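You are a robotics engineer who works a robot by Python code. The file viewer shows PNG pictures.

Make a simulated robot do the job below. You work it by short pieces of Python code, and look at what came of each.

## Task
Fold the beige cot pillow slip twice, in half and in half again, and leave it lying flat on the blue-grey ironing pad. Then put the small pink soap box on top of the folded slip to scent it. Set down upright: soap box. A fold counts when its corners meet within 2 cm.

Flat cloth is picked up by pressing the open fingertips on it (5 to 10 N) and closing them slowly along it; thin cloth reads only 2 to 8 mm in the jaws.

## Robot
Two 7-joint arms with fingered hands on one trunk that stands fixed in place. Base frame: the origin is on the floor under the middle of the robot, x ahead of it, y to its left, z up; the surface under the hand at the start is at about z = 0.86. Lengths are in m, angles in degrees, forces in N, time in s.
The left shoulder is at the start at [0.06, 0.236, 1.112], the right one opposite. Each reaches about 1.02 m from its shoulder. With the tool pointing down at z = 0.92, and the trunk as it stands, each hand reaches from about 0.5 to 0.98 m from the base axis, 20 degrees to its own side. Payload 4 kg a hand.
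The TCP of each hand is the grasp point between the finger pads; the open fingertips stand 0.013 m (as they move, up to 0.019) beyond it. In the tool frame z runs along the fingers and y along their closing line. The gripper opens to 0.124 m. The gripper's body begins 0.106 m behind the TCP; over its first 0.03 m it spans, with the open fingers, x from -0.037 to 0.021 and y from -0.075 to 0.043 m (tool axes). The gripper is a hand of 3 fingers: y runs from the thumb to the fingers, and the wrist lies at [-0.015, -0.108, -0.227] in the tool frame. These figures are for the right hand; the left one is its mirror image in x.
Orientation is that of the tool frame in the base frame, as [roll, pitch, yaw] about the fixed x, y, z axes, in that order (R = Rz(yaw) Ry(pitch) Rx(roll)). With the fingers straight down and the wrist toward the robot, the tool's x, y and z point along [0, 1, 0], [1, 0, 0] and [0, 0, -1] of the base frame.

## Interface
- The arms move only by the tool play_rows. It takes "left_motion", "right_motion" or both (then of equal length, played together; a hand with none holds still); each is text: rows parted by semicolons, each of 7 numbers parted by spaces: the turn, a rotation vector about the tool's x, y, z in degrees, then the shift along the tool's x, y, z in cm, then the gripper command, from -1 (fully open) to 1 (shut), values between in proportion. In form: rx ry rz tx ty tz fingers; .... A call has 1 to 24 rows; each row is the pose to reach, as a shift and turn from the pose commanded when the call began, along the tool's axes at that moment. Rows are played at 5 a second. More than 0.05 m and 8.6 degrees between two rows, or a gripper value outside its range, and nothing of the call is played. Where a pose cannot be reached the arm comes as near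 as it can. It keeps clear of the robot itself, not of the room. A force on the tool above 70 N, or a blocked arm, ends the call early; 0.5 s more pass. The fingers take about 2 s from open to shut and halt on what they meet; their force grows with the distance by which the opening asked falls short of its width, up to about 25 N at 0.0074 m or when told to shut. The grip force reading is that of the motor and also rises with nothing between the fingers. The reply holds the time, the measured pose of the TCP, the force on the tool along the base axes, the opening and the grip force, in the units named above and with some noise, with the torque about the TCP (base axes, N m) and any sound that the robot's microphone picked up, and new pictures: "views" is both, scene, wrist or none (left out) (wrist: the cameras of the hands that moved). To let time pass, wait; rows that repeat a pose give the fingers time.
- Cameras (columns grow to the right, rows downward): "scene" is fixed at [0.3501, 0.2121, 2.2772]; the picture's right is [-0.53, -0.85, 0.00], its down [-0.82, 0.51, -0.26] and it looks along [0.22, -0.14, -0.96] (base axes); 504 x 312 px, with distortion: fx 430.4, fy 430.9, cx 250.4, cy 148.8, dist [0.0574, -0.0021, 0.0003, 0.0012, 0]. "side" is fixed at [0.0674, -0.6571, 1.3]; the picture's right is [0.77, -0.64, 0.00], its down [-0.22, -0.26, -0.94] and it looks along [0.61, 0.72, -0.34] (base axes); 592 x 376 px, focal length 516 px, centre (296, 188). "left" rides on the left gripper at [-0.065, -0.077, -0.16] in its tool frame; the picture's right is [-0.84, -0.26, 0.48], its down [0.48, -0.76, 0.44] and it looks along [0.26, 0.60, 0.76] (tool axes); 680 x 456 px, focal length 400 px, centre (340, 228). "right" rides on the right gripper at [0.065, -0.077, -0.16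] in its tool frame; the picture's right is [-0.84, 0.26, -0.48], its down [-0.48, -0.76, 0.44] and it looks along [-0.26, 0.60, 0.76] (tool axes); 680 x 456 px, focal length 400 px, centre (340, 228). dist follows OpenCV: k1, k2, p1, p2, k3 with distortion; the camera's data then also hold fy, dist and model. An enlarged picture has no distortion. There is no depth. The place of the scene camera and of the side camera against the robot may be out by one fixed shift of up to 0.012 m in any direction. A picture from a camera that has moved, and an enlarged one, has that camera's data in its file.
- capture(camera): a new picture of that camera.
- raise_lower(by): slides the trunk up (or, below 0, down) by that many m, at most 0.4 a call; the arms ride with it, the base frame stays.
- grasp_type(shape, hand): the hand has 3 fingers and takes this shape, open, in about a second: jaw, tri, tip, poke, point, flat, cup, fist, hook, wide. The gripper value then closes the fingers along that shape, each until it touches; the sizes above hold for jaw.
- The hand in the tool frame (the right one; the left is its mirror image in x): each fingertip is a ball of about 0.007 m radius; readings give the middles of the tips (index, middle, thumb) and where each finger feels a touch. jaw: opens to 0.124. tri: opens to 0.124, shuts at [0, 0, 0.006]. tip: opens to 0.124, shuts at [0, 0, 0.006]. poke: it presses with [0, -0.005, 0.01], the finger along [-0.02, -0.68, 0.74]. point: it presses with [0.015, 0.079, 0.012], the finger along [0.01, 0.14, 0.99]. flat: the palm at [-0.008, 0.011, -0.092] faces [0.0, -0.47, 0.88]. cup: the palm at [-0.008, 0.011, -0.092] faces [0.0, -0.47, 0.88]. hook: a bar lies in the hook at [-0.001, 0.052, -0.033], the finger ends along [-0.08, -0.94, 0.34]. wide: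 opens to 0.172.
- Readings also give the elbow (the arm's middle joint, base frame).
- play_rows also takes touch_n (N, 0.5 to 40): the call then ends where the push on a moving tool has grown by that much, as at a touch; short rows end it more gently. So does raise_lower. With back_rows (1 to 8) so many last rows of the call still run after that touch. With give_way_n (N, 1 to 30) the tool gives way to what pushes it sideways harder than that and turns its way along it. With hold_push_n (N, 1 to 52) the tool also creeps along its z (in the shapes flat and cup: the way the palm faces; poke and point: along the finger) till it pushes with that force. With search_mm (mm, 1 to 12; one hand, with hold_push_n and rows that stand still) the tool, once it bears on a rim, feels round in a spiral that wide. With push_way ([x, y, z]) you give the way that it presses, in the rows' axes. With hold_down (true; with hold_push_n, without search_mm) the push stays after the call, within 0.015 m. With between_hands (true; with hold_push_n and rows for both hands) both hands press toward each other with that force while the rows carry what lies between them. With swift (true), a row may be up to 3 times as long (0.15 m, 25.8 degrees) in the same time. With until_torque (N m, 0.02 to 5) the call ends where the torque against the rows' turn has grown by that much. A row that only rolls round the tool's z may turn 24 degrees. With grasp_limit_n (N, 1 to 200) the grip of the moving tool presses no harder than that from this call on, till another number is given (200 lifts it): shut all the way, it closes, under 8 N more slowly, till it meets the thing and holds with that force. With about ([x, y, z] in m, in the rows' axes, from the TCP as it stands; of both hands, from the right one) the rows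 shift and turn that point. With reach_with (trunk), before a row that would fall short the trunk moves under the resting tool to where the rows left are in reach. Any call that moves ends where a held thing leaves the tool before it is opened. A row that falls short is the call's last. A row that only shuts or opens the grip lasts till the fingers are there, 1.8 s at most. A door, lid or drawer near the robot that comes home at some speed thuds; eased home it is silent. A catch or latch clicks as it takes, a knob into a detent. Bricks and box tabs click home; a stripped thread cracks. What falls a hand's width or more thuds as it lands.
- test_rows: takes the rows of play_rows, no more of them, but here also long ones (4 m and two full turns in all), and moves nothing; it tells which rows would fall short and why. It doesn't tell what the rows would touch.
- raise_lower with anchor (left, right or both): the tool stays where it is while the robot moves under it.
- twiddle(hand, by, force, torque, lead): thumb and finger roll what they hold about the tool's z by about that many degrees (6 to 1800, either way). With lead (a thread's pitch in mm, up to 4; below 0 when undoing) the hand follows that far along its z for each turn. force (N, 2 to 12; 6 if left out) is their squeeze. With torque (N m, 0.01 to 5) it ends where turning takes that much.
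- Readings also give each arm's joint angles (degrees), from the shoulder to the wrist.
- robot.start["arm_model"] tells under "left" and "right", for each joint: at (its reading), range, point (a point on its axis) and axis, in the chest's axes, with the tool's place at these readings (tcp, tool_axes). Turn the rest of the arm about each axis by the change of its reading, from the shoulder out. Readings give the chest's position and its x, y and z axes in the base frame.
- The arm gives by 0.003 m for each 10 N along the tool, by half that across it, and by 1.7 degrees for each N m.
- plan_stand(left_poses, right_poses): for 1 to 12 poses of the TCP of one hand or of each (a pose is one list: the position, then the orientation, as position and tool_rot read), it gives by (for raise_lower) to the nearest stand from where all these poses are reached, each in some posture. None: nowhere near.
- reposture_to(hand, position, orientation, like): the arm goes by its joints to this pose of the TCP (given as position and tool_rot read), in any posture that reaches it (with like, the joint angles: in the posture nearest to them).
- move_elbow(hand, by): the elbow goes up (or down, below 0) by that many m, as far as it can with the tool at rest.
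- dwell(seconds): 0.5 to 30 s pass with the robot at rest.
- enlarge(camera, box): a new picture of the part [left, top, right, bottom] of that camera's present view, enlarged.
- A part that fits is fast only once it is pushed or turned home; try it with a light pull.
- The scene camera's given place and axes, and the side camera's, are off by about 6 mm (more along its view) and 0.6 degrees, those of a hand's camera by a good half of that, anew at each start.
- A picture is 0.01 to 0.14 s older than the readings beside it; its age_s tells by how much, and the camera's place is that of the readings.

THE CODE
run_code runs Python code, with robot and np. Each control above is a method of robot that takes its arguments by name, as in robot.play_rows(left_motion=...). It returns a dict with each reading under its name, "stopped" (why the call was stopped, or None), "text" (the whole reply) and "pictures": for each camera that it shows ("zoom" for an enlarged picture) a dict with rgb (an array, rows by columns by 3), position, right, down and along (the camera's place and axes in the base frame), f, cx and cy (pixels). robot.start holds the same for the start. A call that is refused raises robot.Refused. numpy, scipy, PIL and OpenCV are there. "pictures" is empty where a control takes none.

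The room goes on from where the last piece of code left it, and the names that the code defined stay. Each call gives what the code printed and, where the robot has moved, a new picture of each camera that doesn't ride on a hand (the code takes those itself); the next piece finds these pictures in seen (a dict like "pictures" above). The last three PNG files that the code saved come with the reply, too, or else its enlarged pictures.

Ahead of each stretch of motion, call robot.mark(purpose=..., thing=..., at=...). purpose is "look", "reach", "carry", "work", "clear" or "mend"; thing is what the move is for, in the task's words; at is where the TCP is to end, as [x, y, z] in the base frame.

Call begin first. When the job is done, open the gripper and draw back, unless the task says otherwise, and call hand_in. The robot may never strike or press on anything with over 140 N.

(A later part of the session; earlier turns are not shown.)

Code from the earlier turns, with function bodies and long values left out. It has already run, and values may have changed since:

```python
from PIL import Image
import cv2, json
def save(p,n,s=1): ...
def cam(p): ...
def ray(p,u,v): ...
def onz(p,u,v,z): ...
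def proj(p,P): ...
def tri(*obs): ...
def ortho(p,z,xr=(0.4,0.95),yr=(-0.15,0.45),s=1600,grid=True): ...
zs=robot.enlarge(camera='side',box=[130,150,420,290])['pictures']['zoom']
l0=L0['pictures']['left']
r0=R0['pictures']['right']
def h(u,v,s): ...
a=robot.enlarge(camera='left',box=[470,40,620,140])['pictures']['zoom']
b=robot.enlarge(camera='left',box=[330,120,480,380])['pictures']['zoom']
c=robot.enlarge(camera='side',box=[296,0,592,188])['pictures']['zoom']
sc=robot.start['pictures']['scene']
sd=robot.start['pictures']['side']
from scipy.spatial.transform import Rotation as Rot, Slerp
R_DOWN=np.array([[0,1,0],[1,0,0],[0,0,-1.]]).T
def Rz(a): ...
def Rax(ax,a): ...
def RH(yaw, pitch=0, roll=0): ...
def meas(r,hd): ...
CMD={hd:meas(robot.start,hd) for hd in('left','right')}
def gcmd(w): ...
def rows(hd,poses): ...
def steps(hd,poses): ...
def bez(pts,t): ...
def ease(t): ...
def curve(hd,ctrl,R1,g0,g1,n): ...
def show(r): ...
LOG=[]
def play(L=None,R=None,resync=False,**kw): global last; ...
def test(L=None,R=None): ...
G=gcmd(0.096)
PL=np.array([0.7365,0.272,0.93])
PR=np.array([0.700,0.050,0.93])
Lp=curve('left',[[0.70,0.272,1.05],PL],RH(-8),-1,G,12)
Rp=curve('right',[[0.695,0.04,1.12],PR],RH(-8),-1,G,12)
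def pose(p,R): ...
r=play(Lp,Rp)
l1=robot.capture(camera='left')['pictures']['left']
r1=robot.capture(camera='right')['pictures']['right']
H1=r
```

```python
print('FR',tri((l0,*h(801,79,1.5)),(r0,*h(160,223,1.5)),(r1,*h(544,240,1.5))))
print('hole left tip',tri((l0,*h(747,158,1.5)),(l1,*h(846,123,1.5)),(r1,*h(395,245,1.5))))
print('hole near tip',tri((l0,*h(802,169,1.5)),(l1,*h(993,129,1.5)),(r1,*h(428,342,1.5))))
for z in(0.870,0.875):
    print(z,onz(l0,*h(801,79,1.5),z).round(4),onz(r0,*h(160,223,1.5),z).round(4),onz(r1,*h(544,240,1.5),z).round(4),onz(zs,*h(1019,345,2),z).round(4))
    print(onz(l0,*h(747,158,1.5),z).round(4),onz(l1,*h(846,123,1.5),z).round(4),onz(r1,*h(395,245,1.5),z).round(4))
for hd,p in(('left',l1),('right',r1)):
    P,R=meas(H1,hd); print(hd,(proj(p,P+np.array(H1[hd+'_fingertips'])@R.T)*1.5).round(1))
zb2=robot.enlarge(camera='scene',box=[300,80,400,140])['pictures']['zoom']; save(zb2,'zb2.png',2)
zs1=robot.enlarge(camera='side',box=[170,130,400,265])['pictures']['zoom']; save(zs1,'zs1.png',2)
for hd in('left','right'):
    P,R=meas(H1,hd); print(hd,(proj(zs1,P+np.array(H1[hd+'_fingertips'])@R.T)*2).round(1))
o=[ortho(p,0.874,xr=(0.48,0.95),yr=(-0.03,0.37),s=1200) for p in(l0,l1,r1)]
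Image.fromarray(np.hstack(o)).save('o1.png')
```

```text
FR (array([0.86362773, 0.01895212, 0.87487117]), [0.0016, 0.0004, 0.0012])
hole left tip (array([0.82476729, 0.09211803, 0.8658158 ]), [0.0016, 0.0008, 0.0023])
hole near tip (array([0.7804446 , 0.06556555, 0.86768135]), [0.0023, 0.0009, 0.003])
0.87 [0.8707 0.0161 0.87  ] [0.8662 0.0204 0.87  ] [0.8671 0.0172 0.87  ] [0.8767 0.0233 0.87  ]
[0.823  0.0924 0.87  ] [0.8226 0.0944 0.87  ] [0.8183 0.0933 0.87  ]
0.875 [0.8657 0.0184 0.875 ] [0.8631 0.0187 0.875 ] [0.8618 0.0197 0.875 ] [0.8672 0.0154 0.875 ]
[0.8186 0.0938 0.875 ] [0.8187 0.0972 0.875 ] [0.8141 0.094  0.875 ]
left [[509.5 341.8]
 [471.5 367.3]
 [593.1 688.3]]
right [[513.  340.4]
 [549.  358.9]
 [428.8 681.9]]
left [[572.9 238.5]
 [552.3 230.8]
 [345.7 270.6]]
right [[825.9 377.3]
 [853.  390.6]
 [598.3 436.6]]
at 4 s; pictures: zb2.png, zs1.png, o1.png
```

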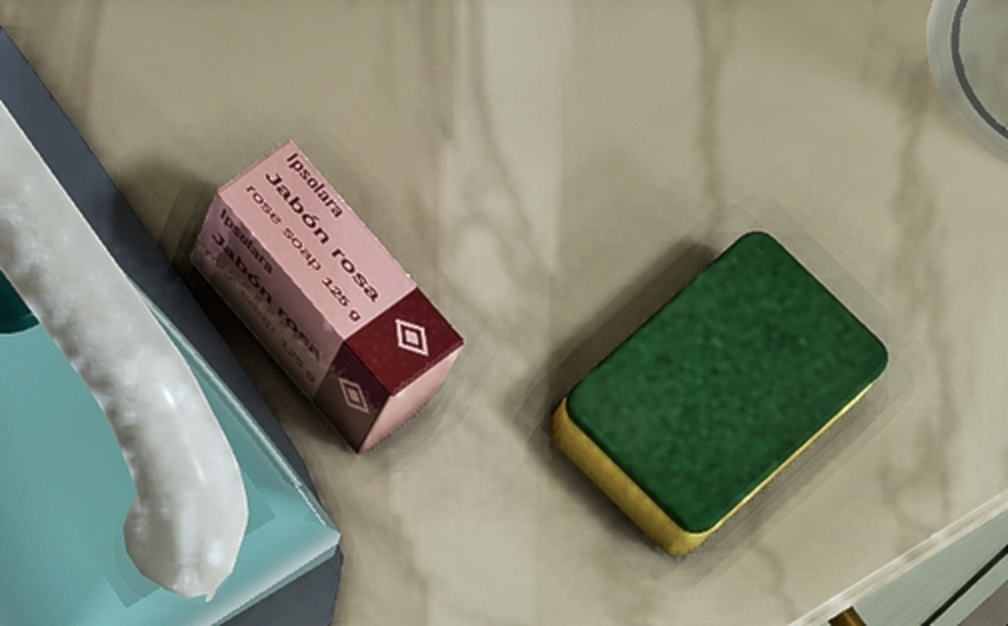

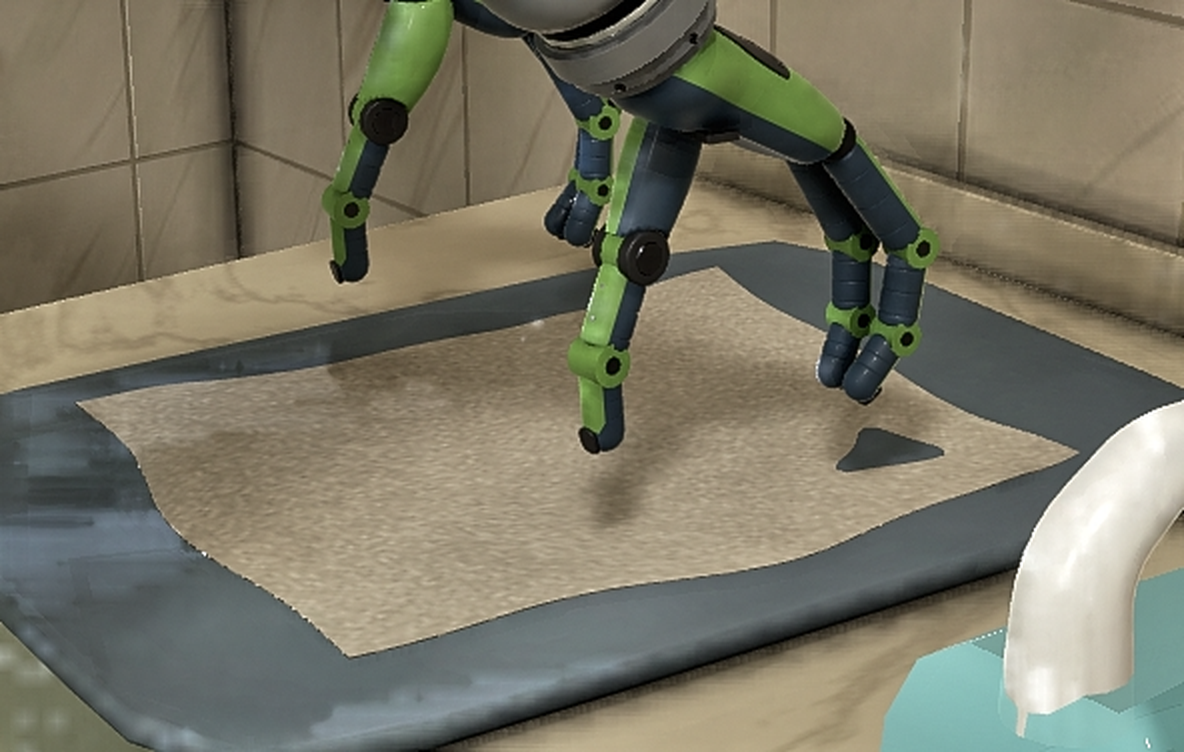

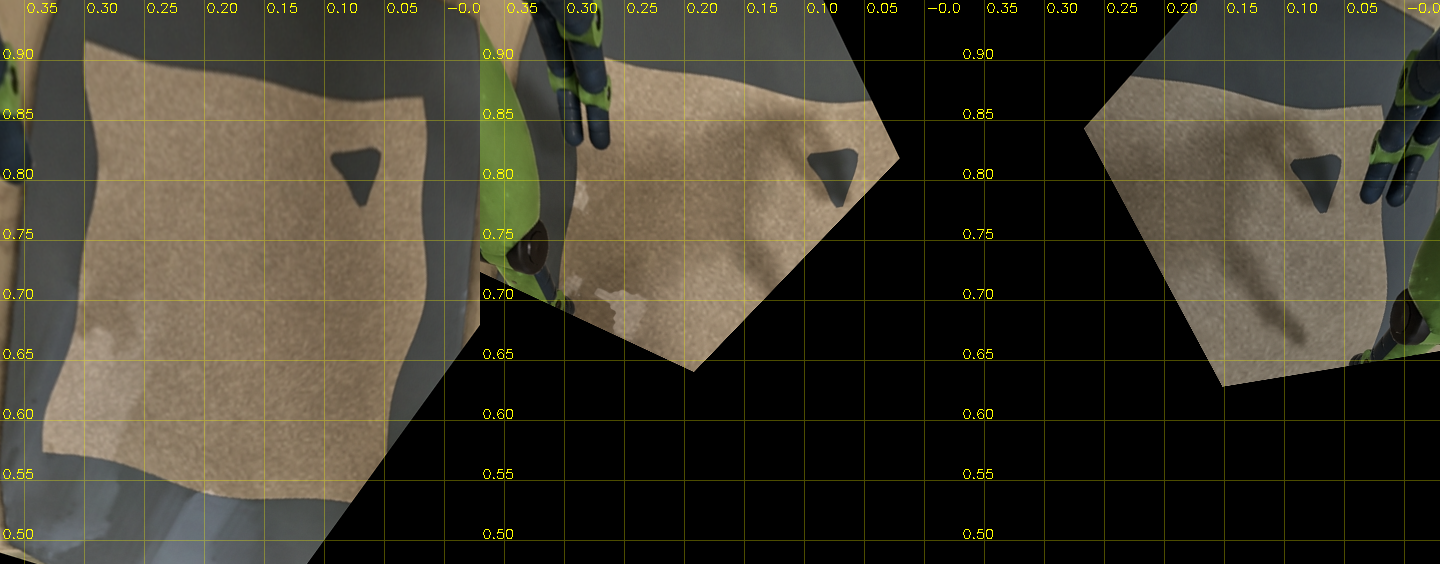

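```python
Rg=RH(-8,0.7)
PL=np.array([0.738,0.272]); PR=np.array([0.701,0.054])
zz=[0.915,0.90,0.893,0.888,0.884,0.880,0.876,0.872]
r=play([([*PL,z],Rg,G) for z in zz],[([*PR,z],Rg,G) for z in zz],touch_n=3)
print(r['text'])
```

```text
t 6.8 stopped stopped in row 7 (right hand): the force on the tool changed by as much as was asked; the commanded pose now lies on the row's line, as far along as the tool got
left position=[0.7379, 0.2703, 0.8868] tool_rot=[179.4, -0.1, 82.0] contact_force=[-0.2, 0.2, 1.3] torque=[0.01, 0.04, 0.02] width=0.0955 grasp_force=0.0 elbow=[0.35, 0.3449, 1.3591] joint angles=[2.0, 41.5, -5.5, 96.3, -51.9, 5.7, 30.5] fingertips=[[-0.0079, 0.0553, 0.005], [0.0097, 0.0546, 0.0059], [-0.0003, -0.0567, 0.0042]]
right position=[0.6989, 0.0534, 0.8858] tool_rot=[179.3, 0.1, 81.8] contact_force=[0.6, 0.3, 1.2] torque=[-0.01, 0.08, 0.02] width=0.0961 grasp_force=0.2 elbow=[0.3294, -0.0711, 1.3553] joint angles=[-44.0, 59.1, -24.3, 90.1, -58.3, 22.3, 88.8] fingertips=[[0.0077, 0.054, 0.0045], [-0.0082, 0.0556, 0.0053], [0.0005, -0.0557, 0.0037]]
{"left joints allow a turn about the tool's z of": [130.0, -170.0], "right joints allow a turn about the tool's z of": [100.0, -150.0], 'stopped in row 7 (right hand)': "the force on the tool changed by as much as was asked; the commanded pose now lies on the row's line, as far along as the tool got"}
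time_s: 6.8
left_position: [0.7379, 0.2703, 0.8868]
left_tool_rot: [179.4, -0.1, 82.0]
left_contact_force: [-0.2, 0.2, 1.3]
left_torque: [0.01, 0.04, 0.02]
left_width: 0.0955
left_grasp_force: 0.0
left_shape: jaw
left_fingertips: [[-0.0079, 0.0553, 0.005], [0.0097, 0.0546, 0.0059], [-0.0003, -0.0567, 0.0042]]
left_joint angles: [2.0, 41.5, -5.5, 96.3, -51.9, 5.7, 30.5]
left_elbow: [0.35, 0.3449, 1.3591]
right_position: [0.6989, 0.0534, 0.8858]
right_tool_rot: [179.3, 0.1, 81.8]
right_contact_force: [0.6, 0.3, 1.2]
right_torque: [-0.01, 0.08, 0.02]
right_width: 0.0961
right_grasp_force: 0.2
right_shape: jaw
right_fingertips: [[0.0077, 0.054, 0.0045], [-0.0082, 0.0556, 0.0053], [0.0005, -0.0557, 0.0037]]
right_joint angles: [-44.0, 59.1, -24.3, 90.1, -58.3, 22.3, 88.8]
right_elbow: [0.3294, -0.0711, 1.3553]
left joints allow a turn about the tool's z of: [130.0, -170.0]
right joints allow a turn about the tool's z of: [100.0, -150.0]
trunk travel left (down, up): [-0.474, 0.116]
chest position: [0.0028, 0.0008, 1.1114]
chest axes: [[1.0, 0.0, -0.0024], [0.0, 1.0, -0.001], [0.0024, 0.001, 1.0]]
stopped in row 7 (right hand): the force on the tool changed by as much as was asked; the commanded pose now lies on the row's line, as far along as the tool got
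at 7 s; pictures: scene, side
```

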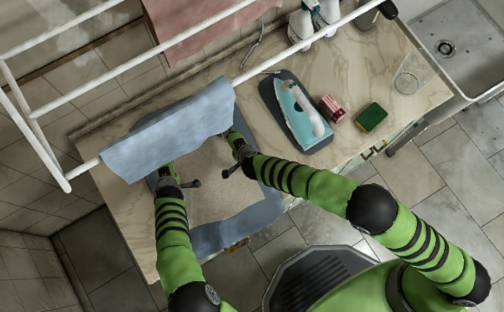

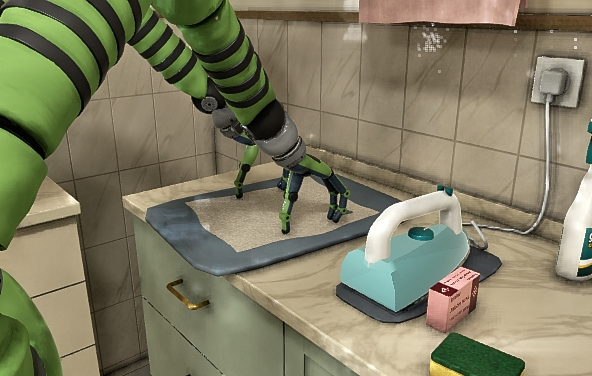

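```python
robot.mark(purpose='work',thing='beige cot pillow slip',at=[0.738,0.271,0.884])
gs=[G]*6+list(np.linspace(G,1,17)[1:])+[1,1]
mk=lambda gs:'; '.join('0 0 0 0 0 0 %.3f'%g for g in gs)
r=robot.play_rows(left_motion=mk(gs),right_motion=mk(gs),hold_push_n=7); last=r
print(r['text'])
for hd in('left','right'): CMD[hd]=meas(r,hd)
def look(box=[170,130,400,265],wr=True):
    global lc,rc,zc_
    zc_=robot.enlarge(camera='side',box=box)['pictures']['zoom']; save(zc_,'zs.png',2)
    if wr:
        lc=robot.capture(camera='left')['pictures']['left']; rc=robot.capture(camera='right')['pictures']['right']
        save(lc,'l.png',1.5); save(rc,'r.png',1.5)
look()
```

```text
time_s: 9.3
left_position: [0.7359, 0.2689, 0.8875]
left_tool_rot: [-179.6, 0.0, 82.0]
left_contact_force: [-0.4, -0.1, -0.9]
left_mean force: [-0.74, 0.18, 7.13]
left_torque: [0.02, -0.01, 0.02]
left_width: 0.0766
left_grasp_force: 0.0
left_shape: jaw
left_fingertips: [[-0.0086, 0.0492, 0.0056], [0.0091, 0.0498, 0.0055], [-0.0015, -0.0436, 0.0066]]
left_joint angles: [3.1, 41.2, -3.5, 96.1, -51.5, 7.7, 29.5]
left_elbow: [0.3494, 0.3483, 1.3617]
right_position: [0.6975, 0.0537, 0.8864]
right_tool_rot: [-179.9, 0.0, 81.9]
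right_contact_force: [-0.1, -1.0, -0.8]
right_mean force: [0.42, -0.51, 7.09]
right_torque: [0.01, -0.01, 0.02]
right_width: 0.0803
right_grasp_force: 0.0
right_shape: jaw
right_fingertips: [[0.0081, 0.0489, 0.0051], [-0.0088, 0.0477, 0.0048], [0.0015, -0.0467, 0.0045]]
right_joint angles: [-43.1, 58.5, -23.0, 89.9, -57.5, 23.1, 87.1]
right_elbow: [0.3338, -0.077, 1.3549]
left joints allow a turn about the tool's z of: [130.0, -170.0]
right joints allow a turn about the tool's z of: [100.0, -150.0]
trunk travel left (down, up): [-0.474, 0.116]
chest position: [0.0033, 0.0008, 1.111]
chest axes: [[1.0, -0.0002, -0.0027], [0.0002, 1.0, -0.001], [0.0027, 0.001, 1.0]]
stopped in row 8 (left hand): the held thing left the tool; the commanded pose is now the measured one
at 9 s; pictures: scene, side, zs.png, l.png, r.png
```

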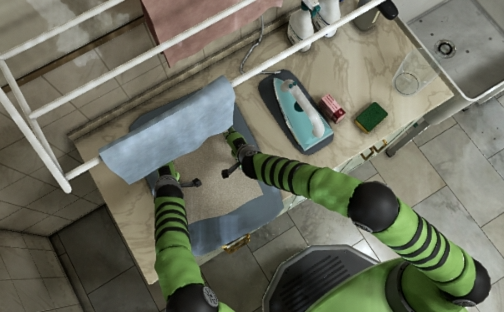

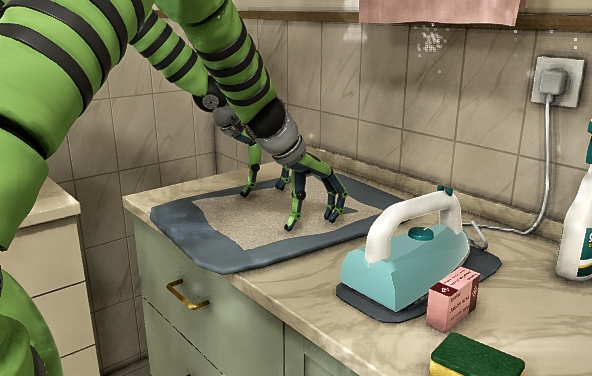

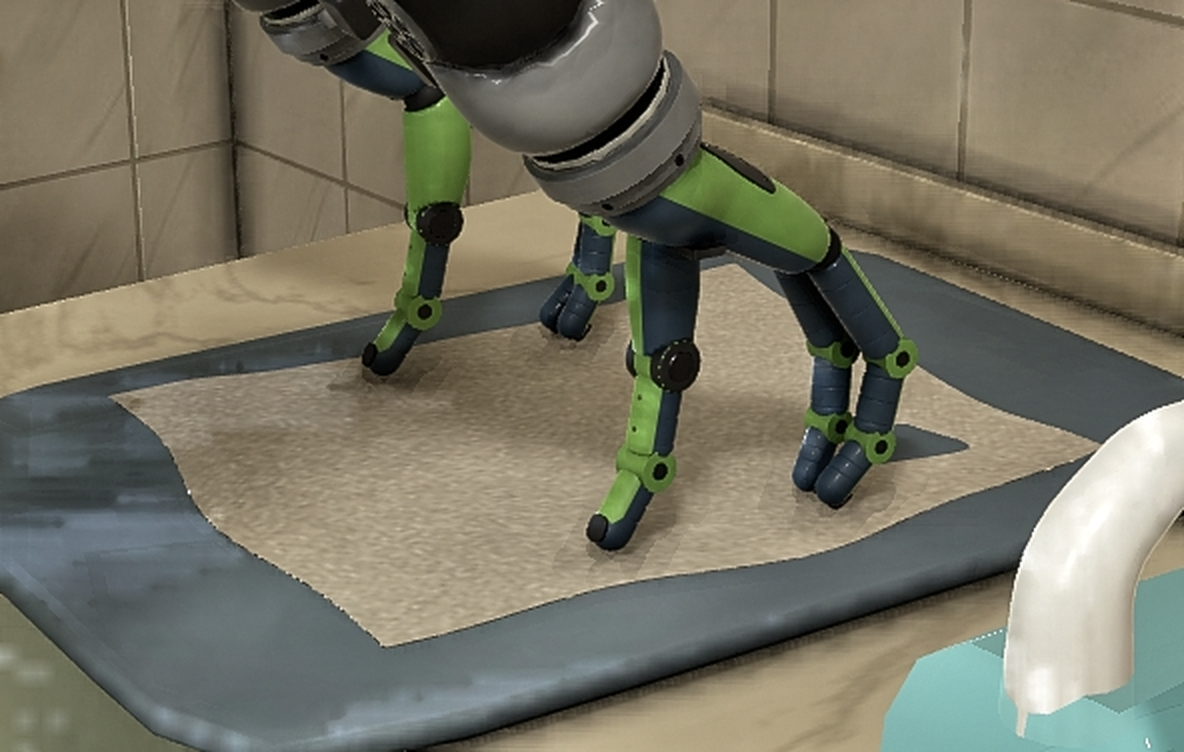

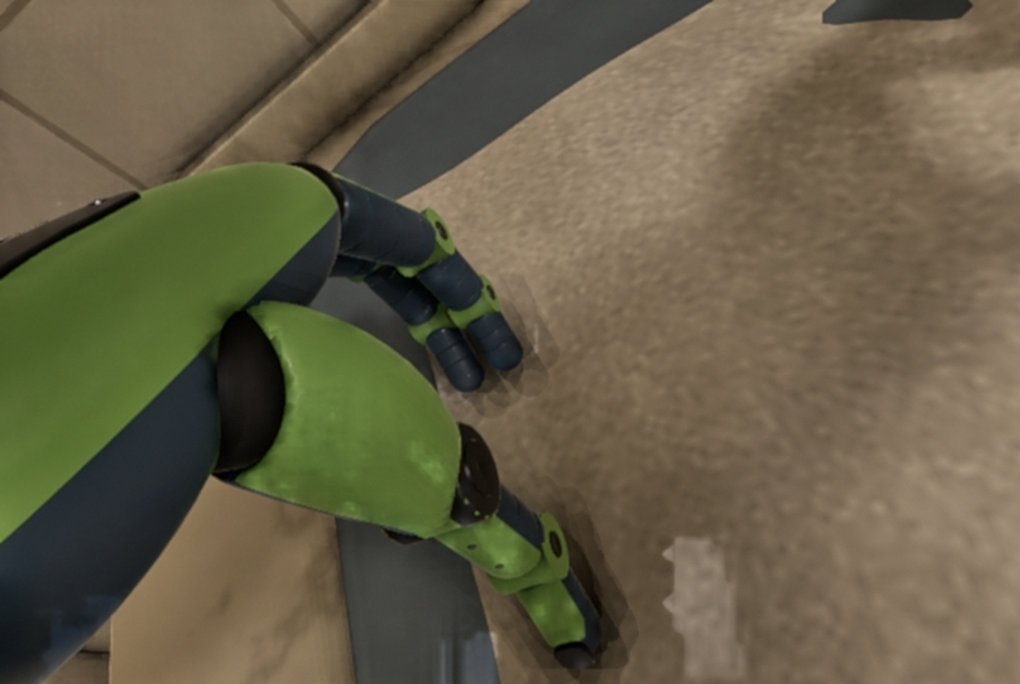

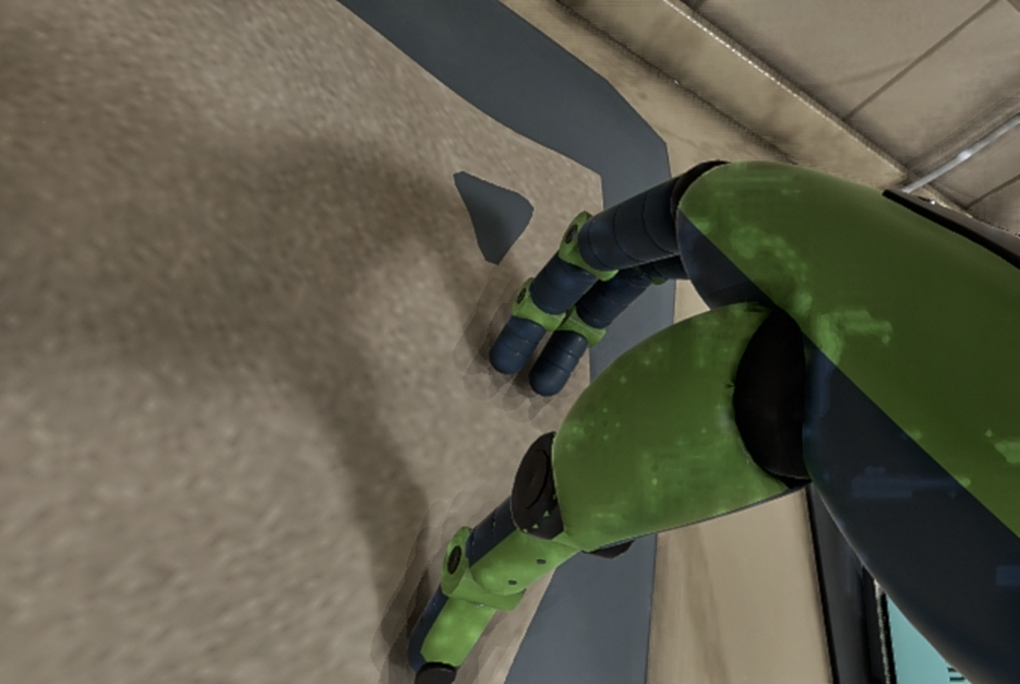

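```python
zs2=robot.enlarge(camera='side',box=[130,150,420,290])['pictures']['zoom']
o=[ortho(p,0.874,xr=(0.42,0.99),yr=(-0.06,0.40),s=1300) for p in(zs,zs2)]
Image.fromarray(np.hstack(o)).save('o1.png')
o=[ortho(p,0.874,xr=(0.62,0.99),yr=(-0.06,0.25),s=1800) for p in(r1,rc)]
Image.fromarray(np.hstack(o)).save('o2.png')
a=robot.enlarge(camera='side',box=[270,170,370,240])['pictures']['zoom']; save(a,'a.png',2)
```

```text
at 9 s; pictures: o1.png, o2.png, a.png
```

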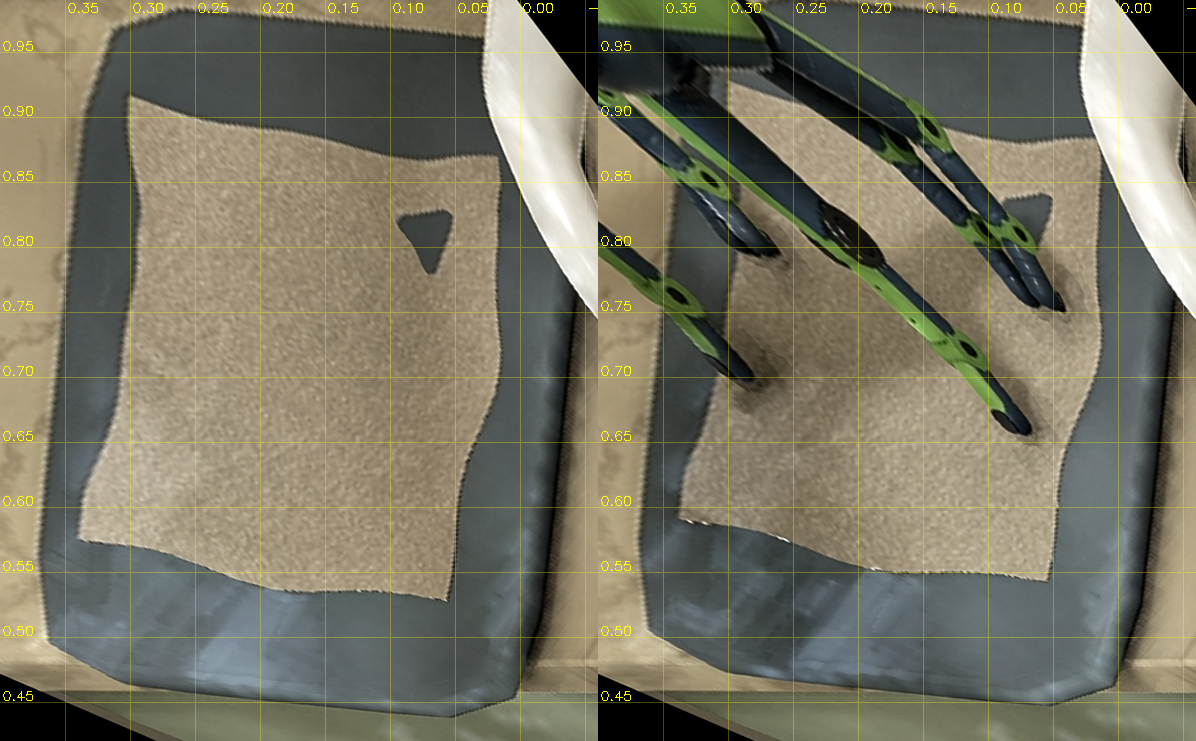

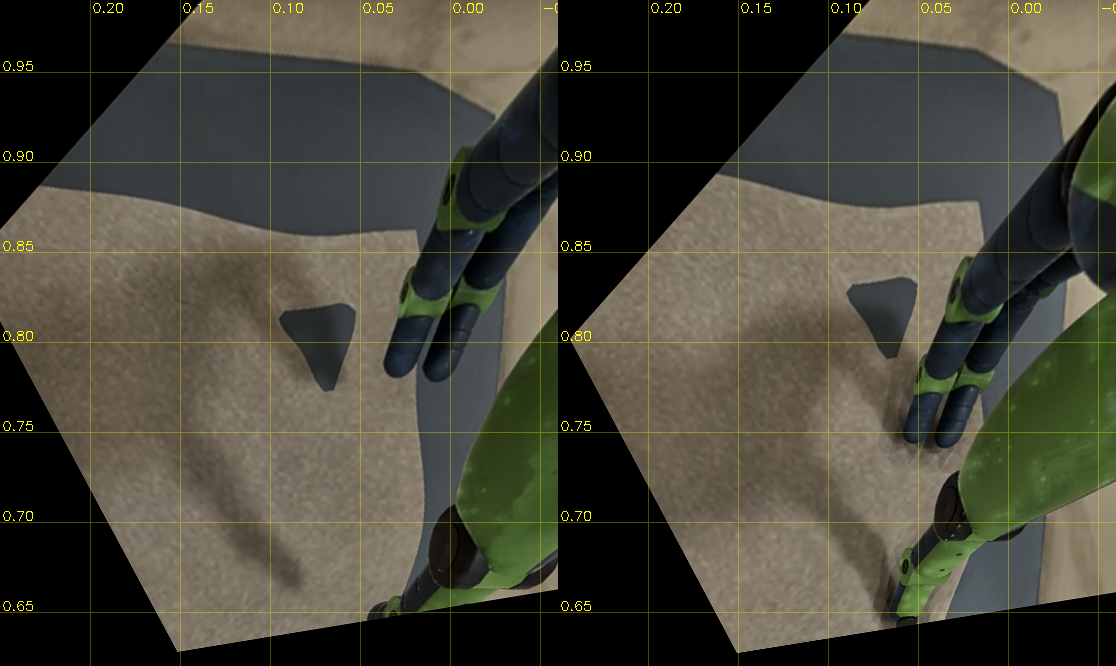

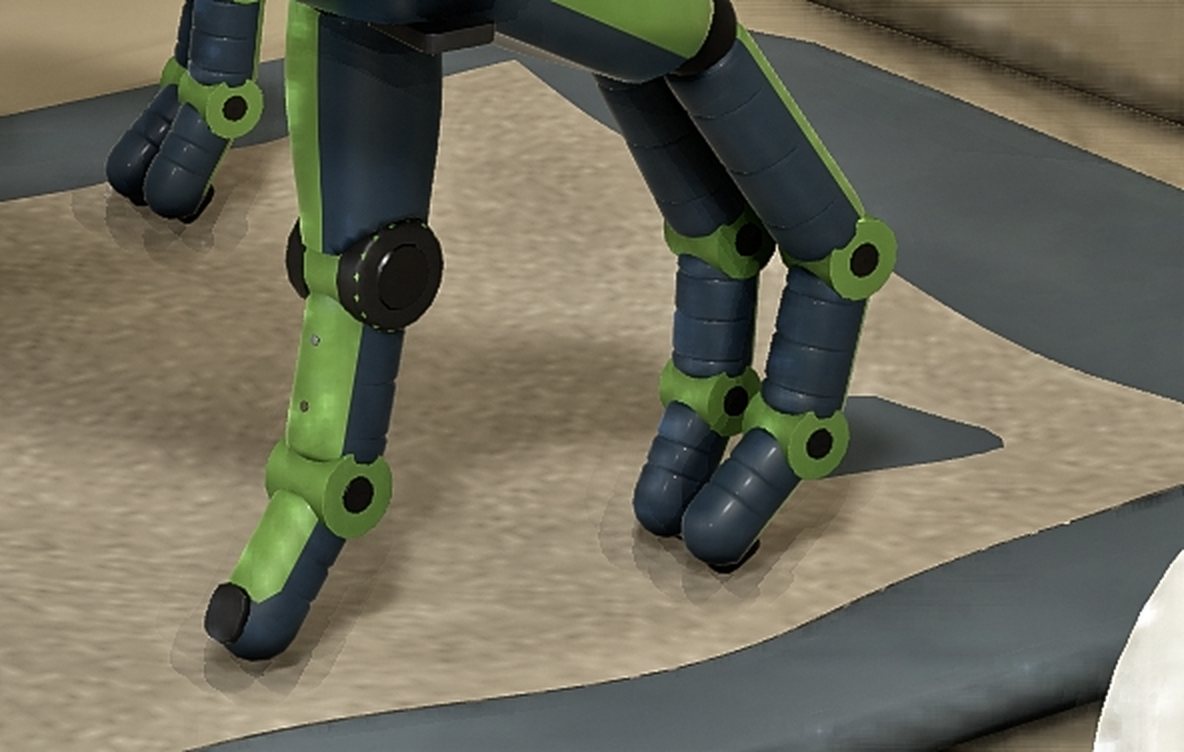

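```python
robot.mark(purpose='mend',thing='beige cot pillow slip',at=[0.752,0.269,0.885])
G2=gcmd(0.080)
PL=np.array([0.752,0.269]); PR=np.array([0.7155,0.052])
PIT={'left':-0.3,'right':0.0}
def seq(hd,P):
    p0=CMD[hd][0]; R=RH(-8,PIT[hd])
    return [([p0[0],p0[1],0.892],R,G2),([(p0[0]+P[0])/2,(p0[1]+P[1])/2,0.894],R,G2),([*P,0.892],R,G2),([*P,0.888],R,G2)]
r=play(seq('left',PL),seq('right',PR))
r=robot.play_rows(left_motion=mk([G2]*6),right_motion=mk([G2]*6),hold_push_n=8); last=r
show(r)
```

```text
t 10.6 stopped None
left position=[0.7517, 0.2685, 0.8912] tool_rot=[-179.8, 0.0, 82.1] contact_force=[0.4, 0.3, 0.3] torque=[0.03, -0.01, -0.02] width=0.0796 grasp_force=0.0 elbow=[0.3582, 0.354, 1.351] joint angles=[5.2, 42.8, -0.2, 92.5, -50.6, 10.2, 27.3] fingertips=[[-0.008, 0.0474, 0.0048], [0.0093, 0.0471, 0.0057], [0.0001, -0.0472, 0.0053]]
right position=[0.7149, 0.0529, 0.889] tool_rot=[180.0, 0.1, 81.9] contact_force=[0.3, 0.5, -0.6] torque=[-0.01, -0.02, -0.01] width=0.0795 grasp_force=0.2 elbow=[0.3417, -0.0841, 1.3481] joint angles=[-40.8, 59.3, -21.4, 86.6, -56.3, 24.4, 84.0] fingertips=[[0.0083, 0.0465, 0.0055], [-0.0089, 0.0464, 0.0046], [-0.0003, -0.0478, 0.0054]]
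{"left joints allow a turn about the tool's z of": [110.0, -150.0], "right joints allow a turn about the tool's z of": [90.0, -140.0]}
t 12.5 stopped None
left position=[0.7537, 0.2687, 0.8853] tool_rot=[179.6, 0.1, 82.0] contact_force=[-2.8, 1.6, 10.6] torque=[-0.02, -0.16, 0.01] width=0.0796 grasp_force=0.2 elbow=[0.3584, 0.3491, 1.351] joint angles=[4.6, 43.4, -1.6, 92.5, -50.8, 8.7, 28.0] fingertips=[[-0.0071, 0.0462, 0.0052], [0.0093, 0.0471, 0.0057], [0.0001, -0.0472, 0.0053]]
right position=[0.715, 0.0524, 0.8845] tool_rot=[179.7, -0.2, 82.0] contact_force=[1.0, -0.4, 7.1] torque=[-0.05, -0.03, -0.05] width=0.0804 grasp_force=0.1 elbow=[0.3444, -0.0818, 1.3486] joint angles=[-41.0, 60.1, -22.0, 86.4, -56.5, 23.7, 84.9] fingertips=[[0.0083, 0.0465, 0.0055], [-0.0089, 0.0464, 0.0046], [-0.0003, -0.0478, 0.0054]]
{'left_mean force': [-1.11, 1.19, 6.89], 'right_mean force': [0.09, -0.76, 5.8], "left joints allow a turn about the tool's z of": [110.0, -150.0], "right joints allow a turn about the tool's z of": [90.0, -140.0]}
at 12 s; pictures: scene, side
```

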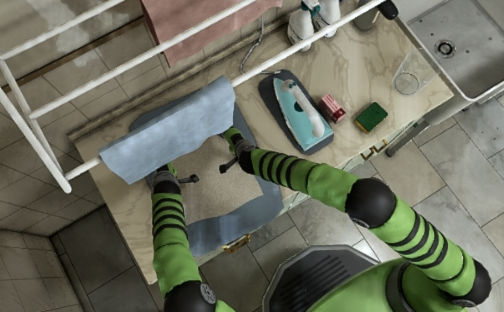

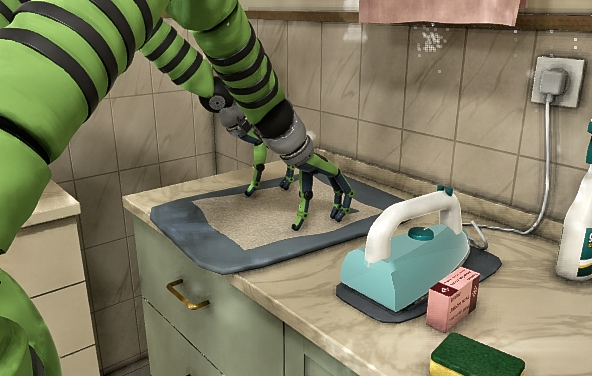

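```python
robot.mark(purpose='work',thing='beige cot pillow slip',at=[0.752,0.269,0.885])
gs=[gcmd(w) for w in(0.076,0.072,0.068,0.064,0.060)]
r=robot.play_rows(left_motion=mk(gs),right_motion=mk(gs),hold_push_n=8); last=r
show(r); look()
```

```text
t 15.0 stopped stopped in row 5 (right hand): the held thing left the tool; the commanded pose is now the measured one
left position=[0.7537, 0.268, 0.8873] tool_rot=[-179.3, -0.2, 81.9] contact_force=[1.2, -0.5, 1.6] torque=[-0.01, 0.02, 0.0] width=0.0609 grasp_force=0.1 elbow=[0.3636, 0.3528, 1.3453] joint angles=[5.7, 43.3, 0.5, 91.9, -50.2, 11.1, 26.5] fingertips=[[-0.0078, 0.036, 0.0054], [0.0086, 0.0374, 0.0052], [0.0007, -0.0399, 0.0061]]
right position=[0.7142, 0.0532, 0.8858] tool_rot=[-179.5, -0.1, 82.2] contact_force=[1.8, 0.1, 2.2] torque=[-0.01, 0.05, 0.0] width=0.0596 grasp_force=0.0 elbow=[0.3472, -0.0872, 1.3447] joint angles=[-40.2, 59.5, -20.7, 86.2, -55.7, 24.6, 83.1] fingertips=[[0.0085, 0.0367, 0.0049], [-0.0093, 0.0366, 0.0042], [0.0003, -0.038, 0.0061]]
{'left_mean force': [-0.56, 0.35, 8.54], 'right_mean force': [-1.62, 0.14, 8.56], "left joints allow a turn about the tool's z of": [110.0, -150.0], "right joints allow a turn about the tool's z of": [90.0, -140.0], 'stopped in row 5 (right hand)': 'the held thing left the tool; the commanded pose is now the measured one'}
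at 15 s; pictures: scene, side, zs.png, l.png, r.png
```

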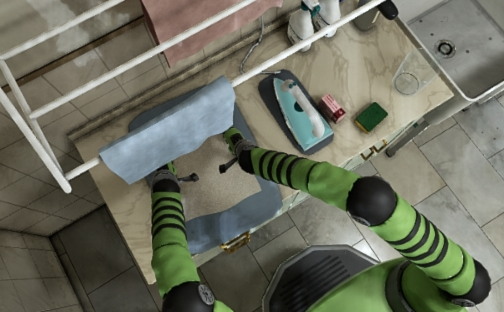

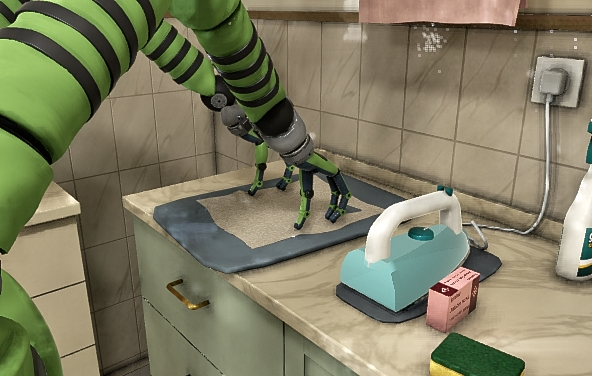

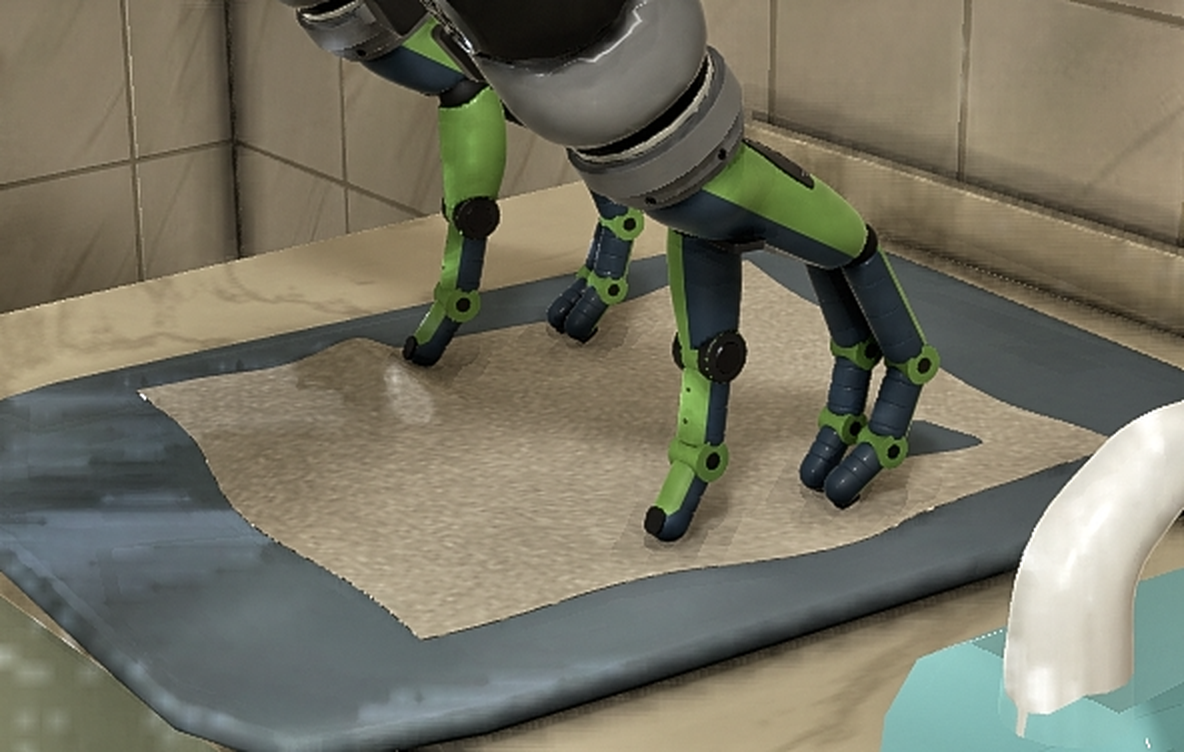

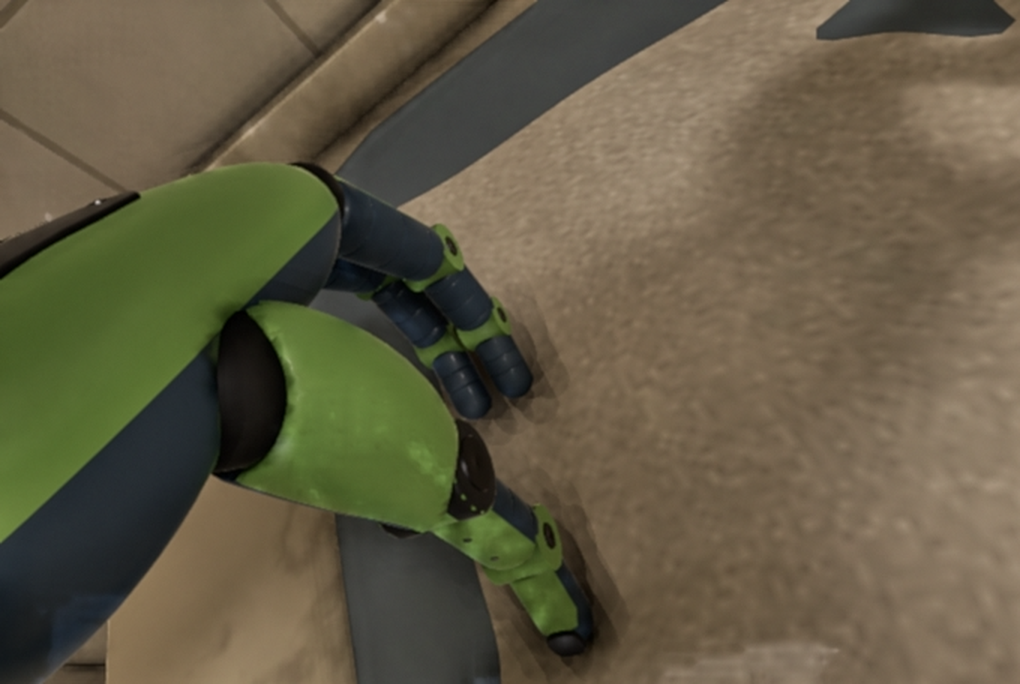

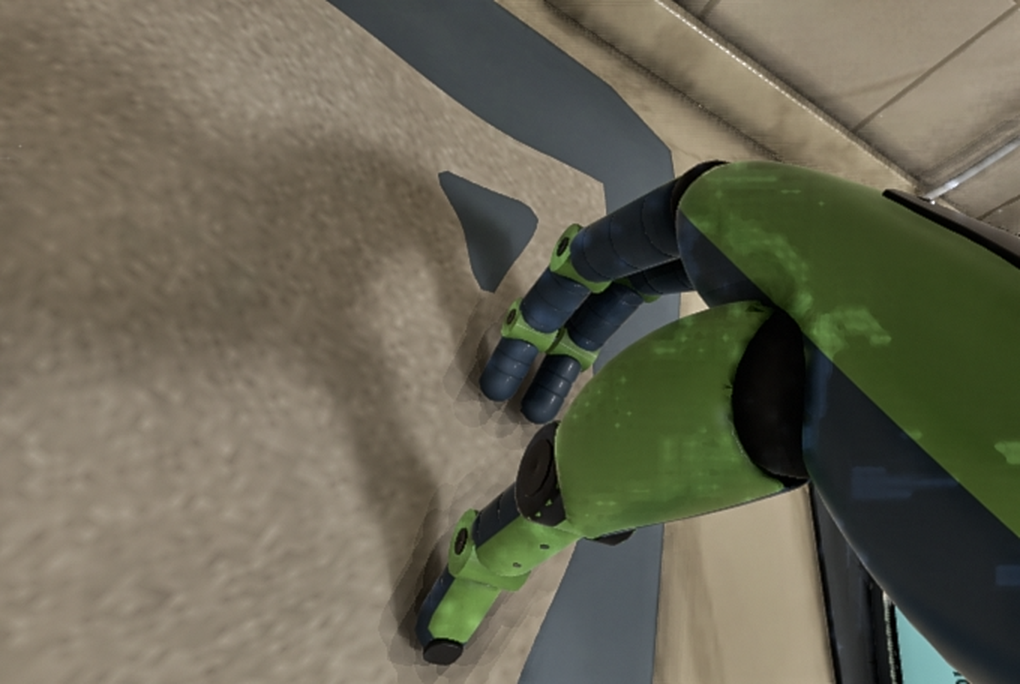

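```python
zs3=robot.enlarge(camera='side',box=[130,150,420,290])['pictures']['zoom']
o=[ortho(p,0.874,xr=(0.42,0.99),yr=(-0.06,0.40),s=1300) for p in(zs2,zs3)]
Image.fromarray(np.hstack(o)).save('o1.png')
o=[ortho(p,0.874,xr=(0.62,0.99),yr=(-0.06,0.36),s=1500) for p in(lc,rc)]
Image.fromarray(np.hstack(o)).save('o2.png')
a=robot.enlarge(camera='side',box=[205,160,305,220])['pictures']['zoom']; save(a,'a.png',2)
```

```text
at 15 s; pictures: o1.png, o2.png, a.png
```

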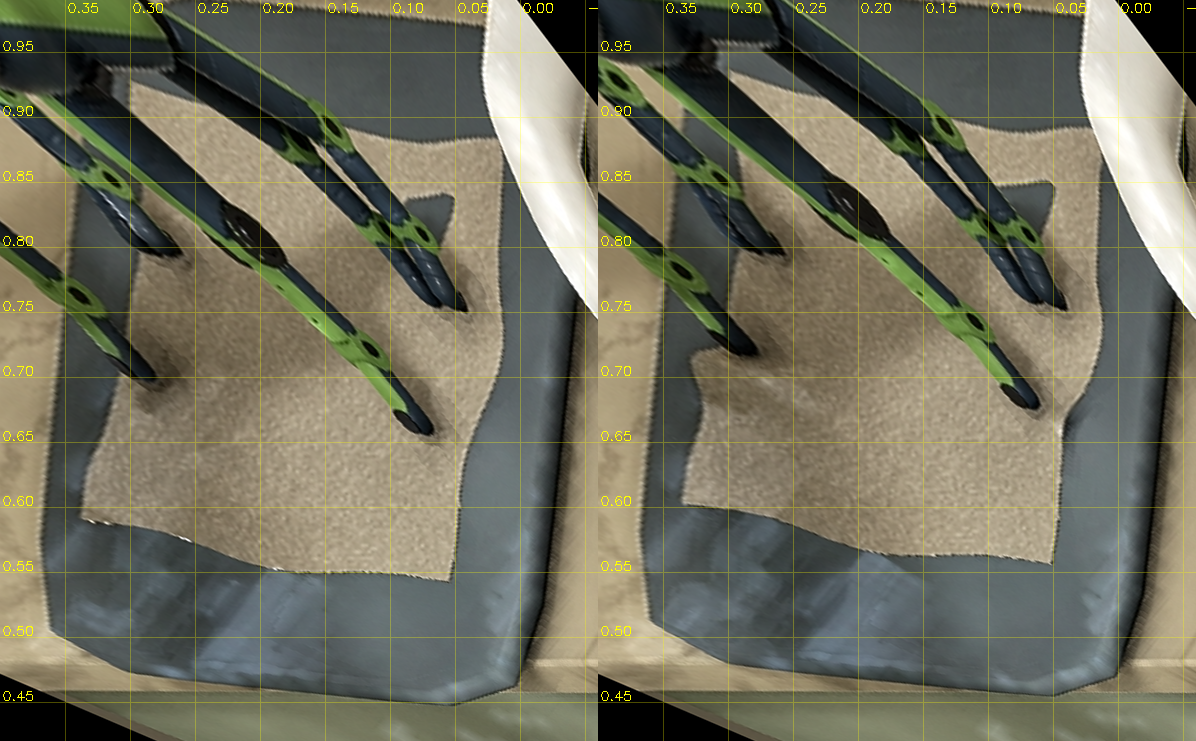

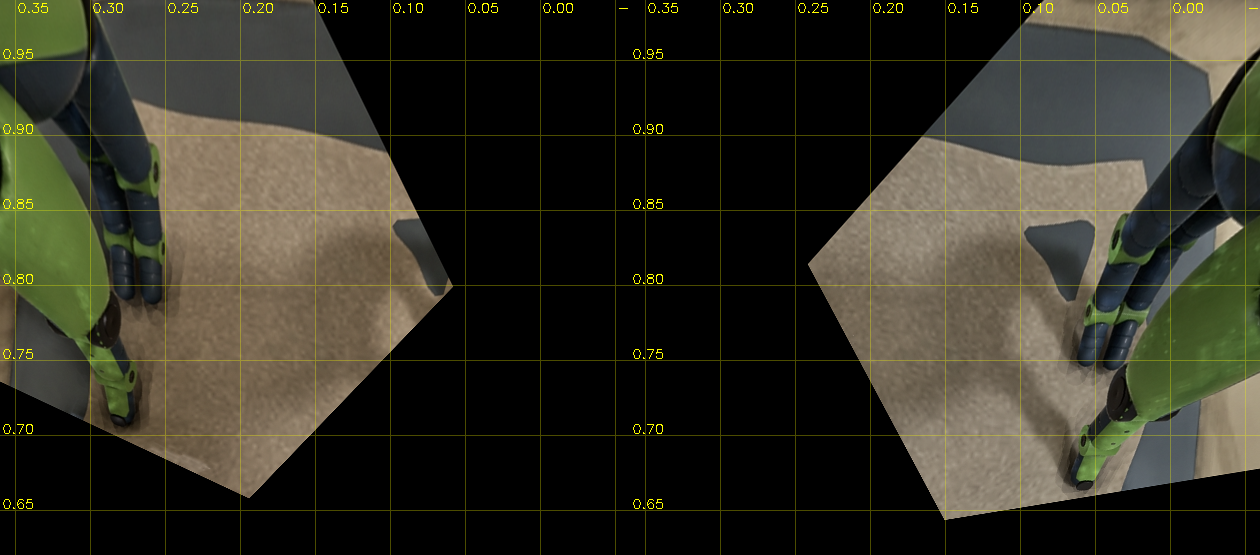

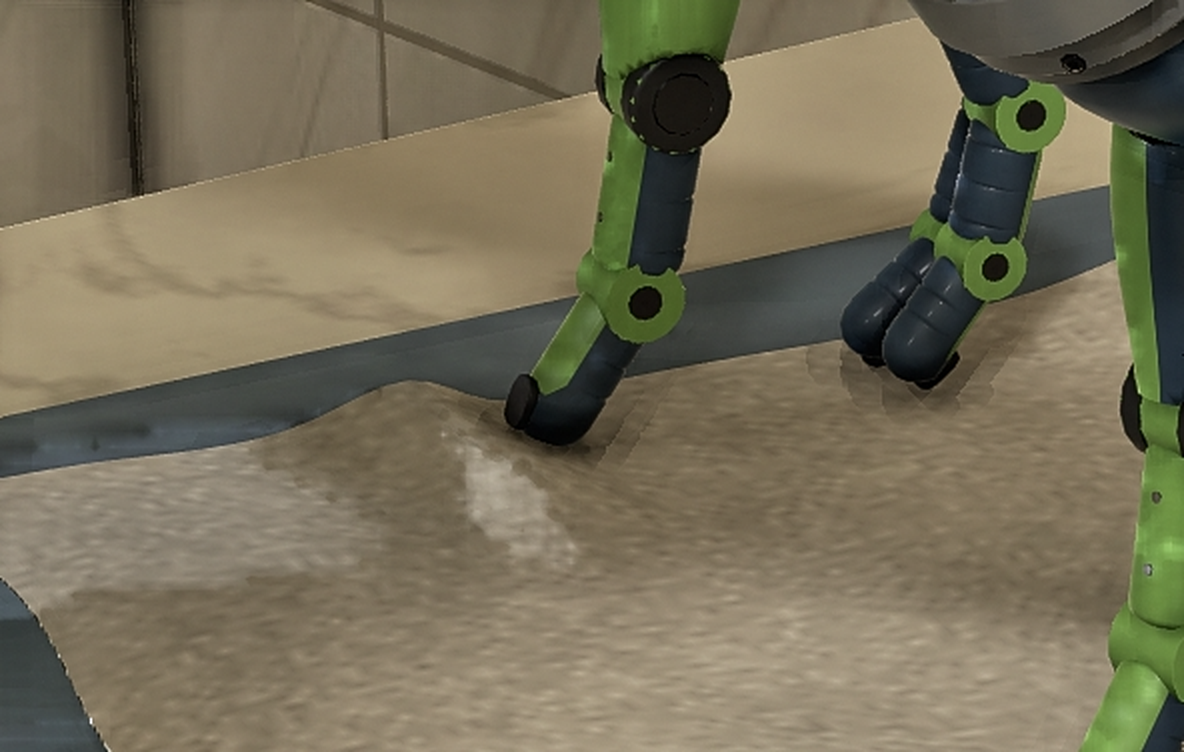

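```python
def ony(p,u,v,y):
    o,d=ray(p,u,v); return o+d*(y-o[1])/d[1]
for (u,v,y) in [(0,478,0.336),(130,460,0.328),(230,445,0.322),(300,422,0.316),(360,393,0.312),(410,379,0.309),(460,392,0.308),(500,400,0.307),(640,374,0.303),(840,341,0.292)]:
    print(u,v,ony(a,*h(u,v,2),y).round(4),onz(a,*h(u,v,2),0.874).round(4))
b=robot.enlarge(camera='side',box=[240,195,380,255])['pictures']['zoom']; save(b,'b.png',2)
c=robot.enlarge(camera='scene',box=[150,130,290,240])['pictures']['zoom']; save(c,'c.png',2)
# outline of the slip at the start, from the left hand camera and the side camera
im=ortho(zs,0.874,xr=(0.5,0.95),yr=(-0.02,0.37),s=2000,grid=False).astype(float)
m=(cv2.GaussianBlur(im[...,0]-im[...,2],(0,0),1.5)>12).astype(np.uint8)
n,lab,st,_=cv2.connectedComponentsWithStats(m); m=(lab==lab[500,400])
import matplotlib; matplotlib.use('Agg'); import matplotlib.pyplot as plt
xs=0.95-np.arange(m.shape[0])/2000; ys=0.37-np.arange(m.shape[1])/2000
fig,ax=plt.subplots(2,2,figsize=(13,8))
rr=[i for i in range(m.shape[0]) if m[i].any()]
ax[0,0].plot(xs[rr],[ys[np.argmax(m[i])] for i in rr]); ax[0,0].set_xlim(0.56,0.93); ax[0,0].set_ylim(0.28,0.35)
ax[0,1].plot(xs[rr],[ys[len(ys)-1-np.argmax(m[i][::-1])] for i in rr]); ax[0,1].set_xlim(0.51,0.88); ax[0,1].set_ylim(0,0.07)
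cc=[j for j in range(m.shape[1]) if m[:,j].any()]
ax[1,0].plot(ys[cc],[xs[np.argmax(m[:,j])] for j in cc]); ax[1,0].set_ylim(0.86,0.93)
ax[1,1].plot(ys[cc],[xs[len(xs)-1-np.argmax(m[::-1,j])] for j in cc]); ax[1,1].set_ylim(0.52,0.59)
for q in ax.flat: q.grid()
plt.tight_layout(); plt.savefig('p.png',dpi=90)
```

```text
0 478 [0.626  0.336  0.8721] [0.6235 0.3316 0.874 ]
130 460 [0.6507 0.328  0.8722] [0.6482 0.3238 0.874 ]
230 445 [0.6701 0.322  0.8724] [0.6678 0.3183 0.874 ]
300 422 [0.6829 0.316  0.8759] [0.6856 0.3204 0.874 ]
360 393 [0.6947 0.312  0.8804] [0.7042 0.3268 0.874 ]
410 379 [0.7047 0.309  0.8819] [0.7167 0.3272 0.874 ]
460 392 [0.7159 0.308  0.8767] [0.7201 0.3142 0.874 ]
500 400 [0.7248 0.307  0.8732] [0.7236 0.3052 0.874 ]
640 374 [0.7569 0.303  0.8724] [0.7543 0.2994 0.874 ]
840 341 [0.8003 0.292  0.8726] [0.7979 0.289  0.874 ]
Traceback (most recent call last):
  File "code14", line 12, in <module>
    import matplotlib; matplotlib.use('Agg'); import matplotlib.pyplot as plt
    ^^^^^^^^^^^^^^^^^
ModuleNotFoundError: No module named 'matplotlib'
at 15 s; pictures: b.png, c.png
```

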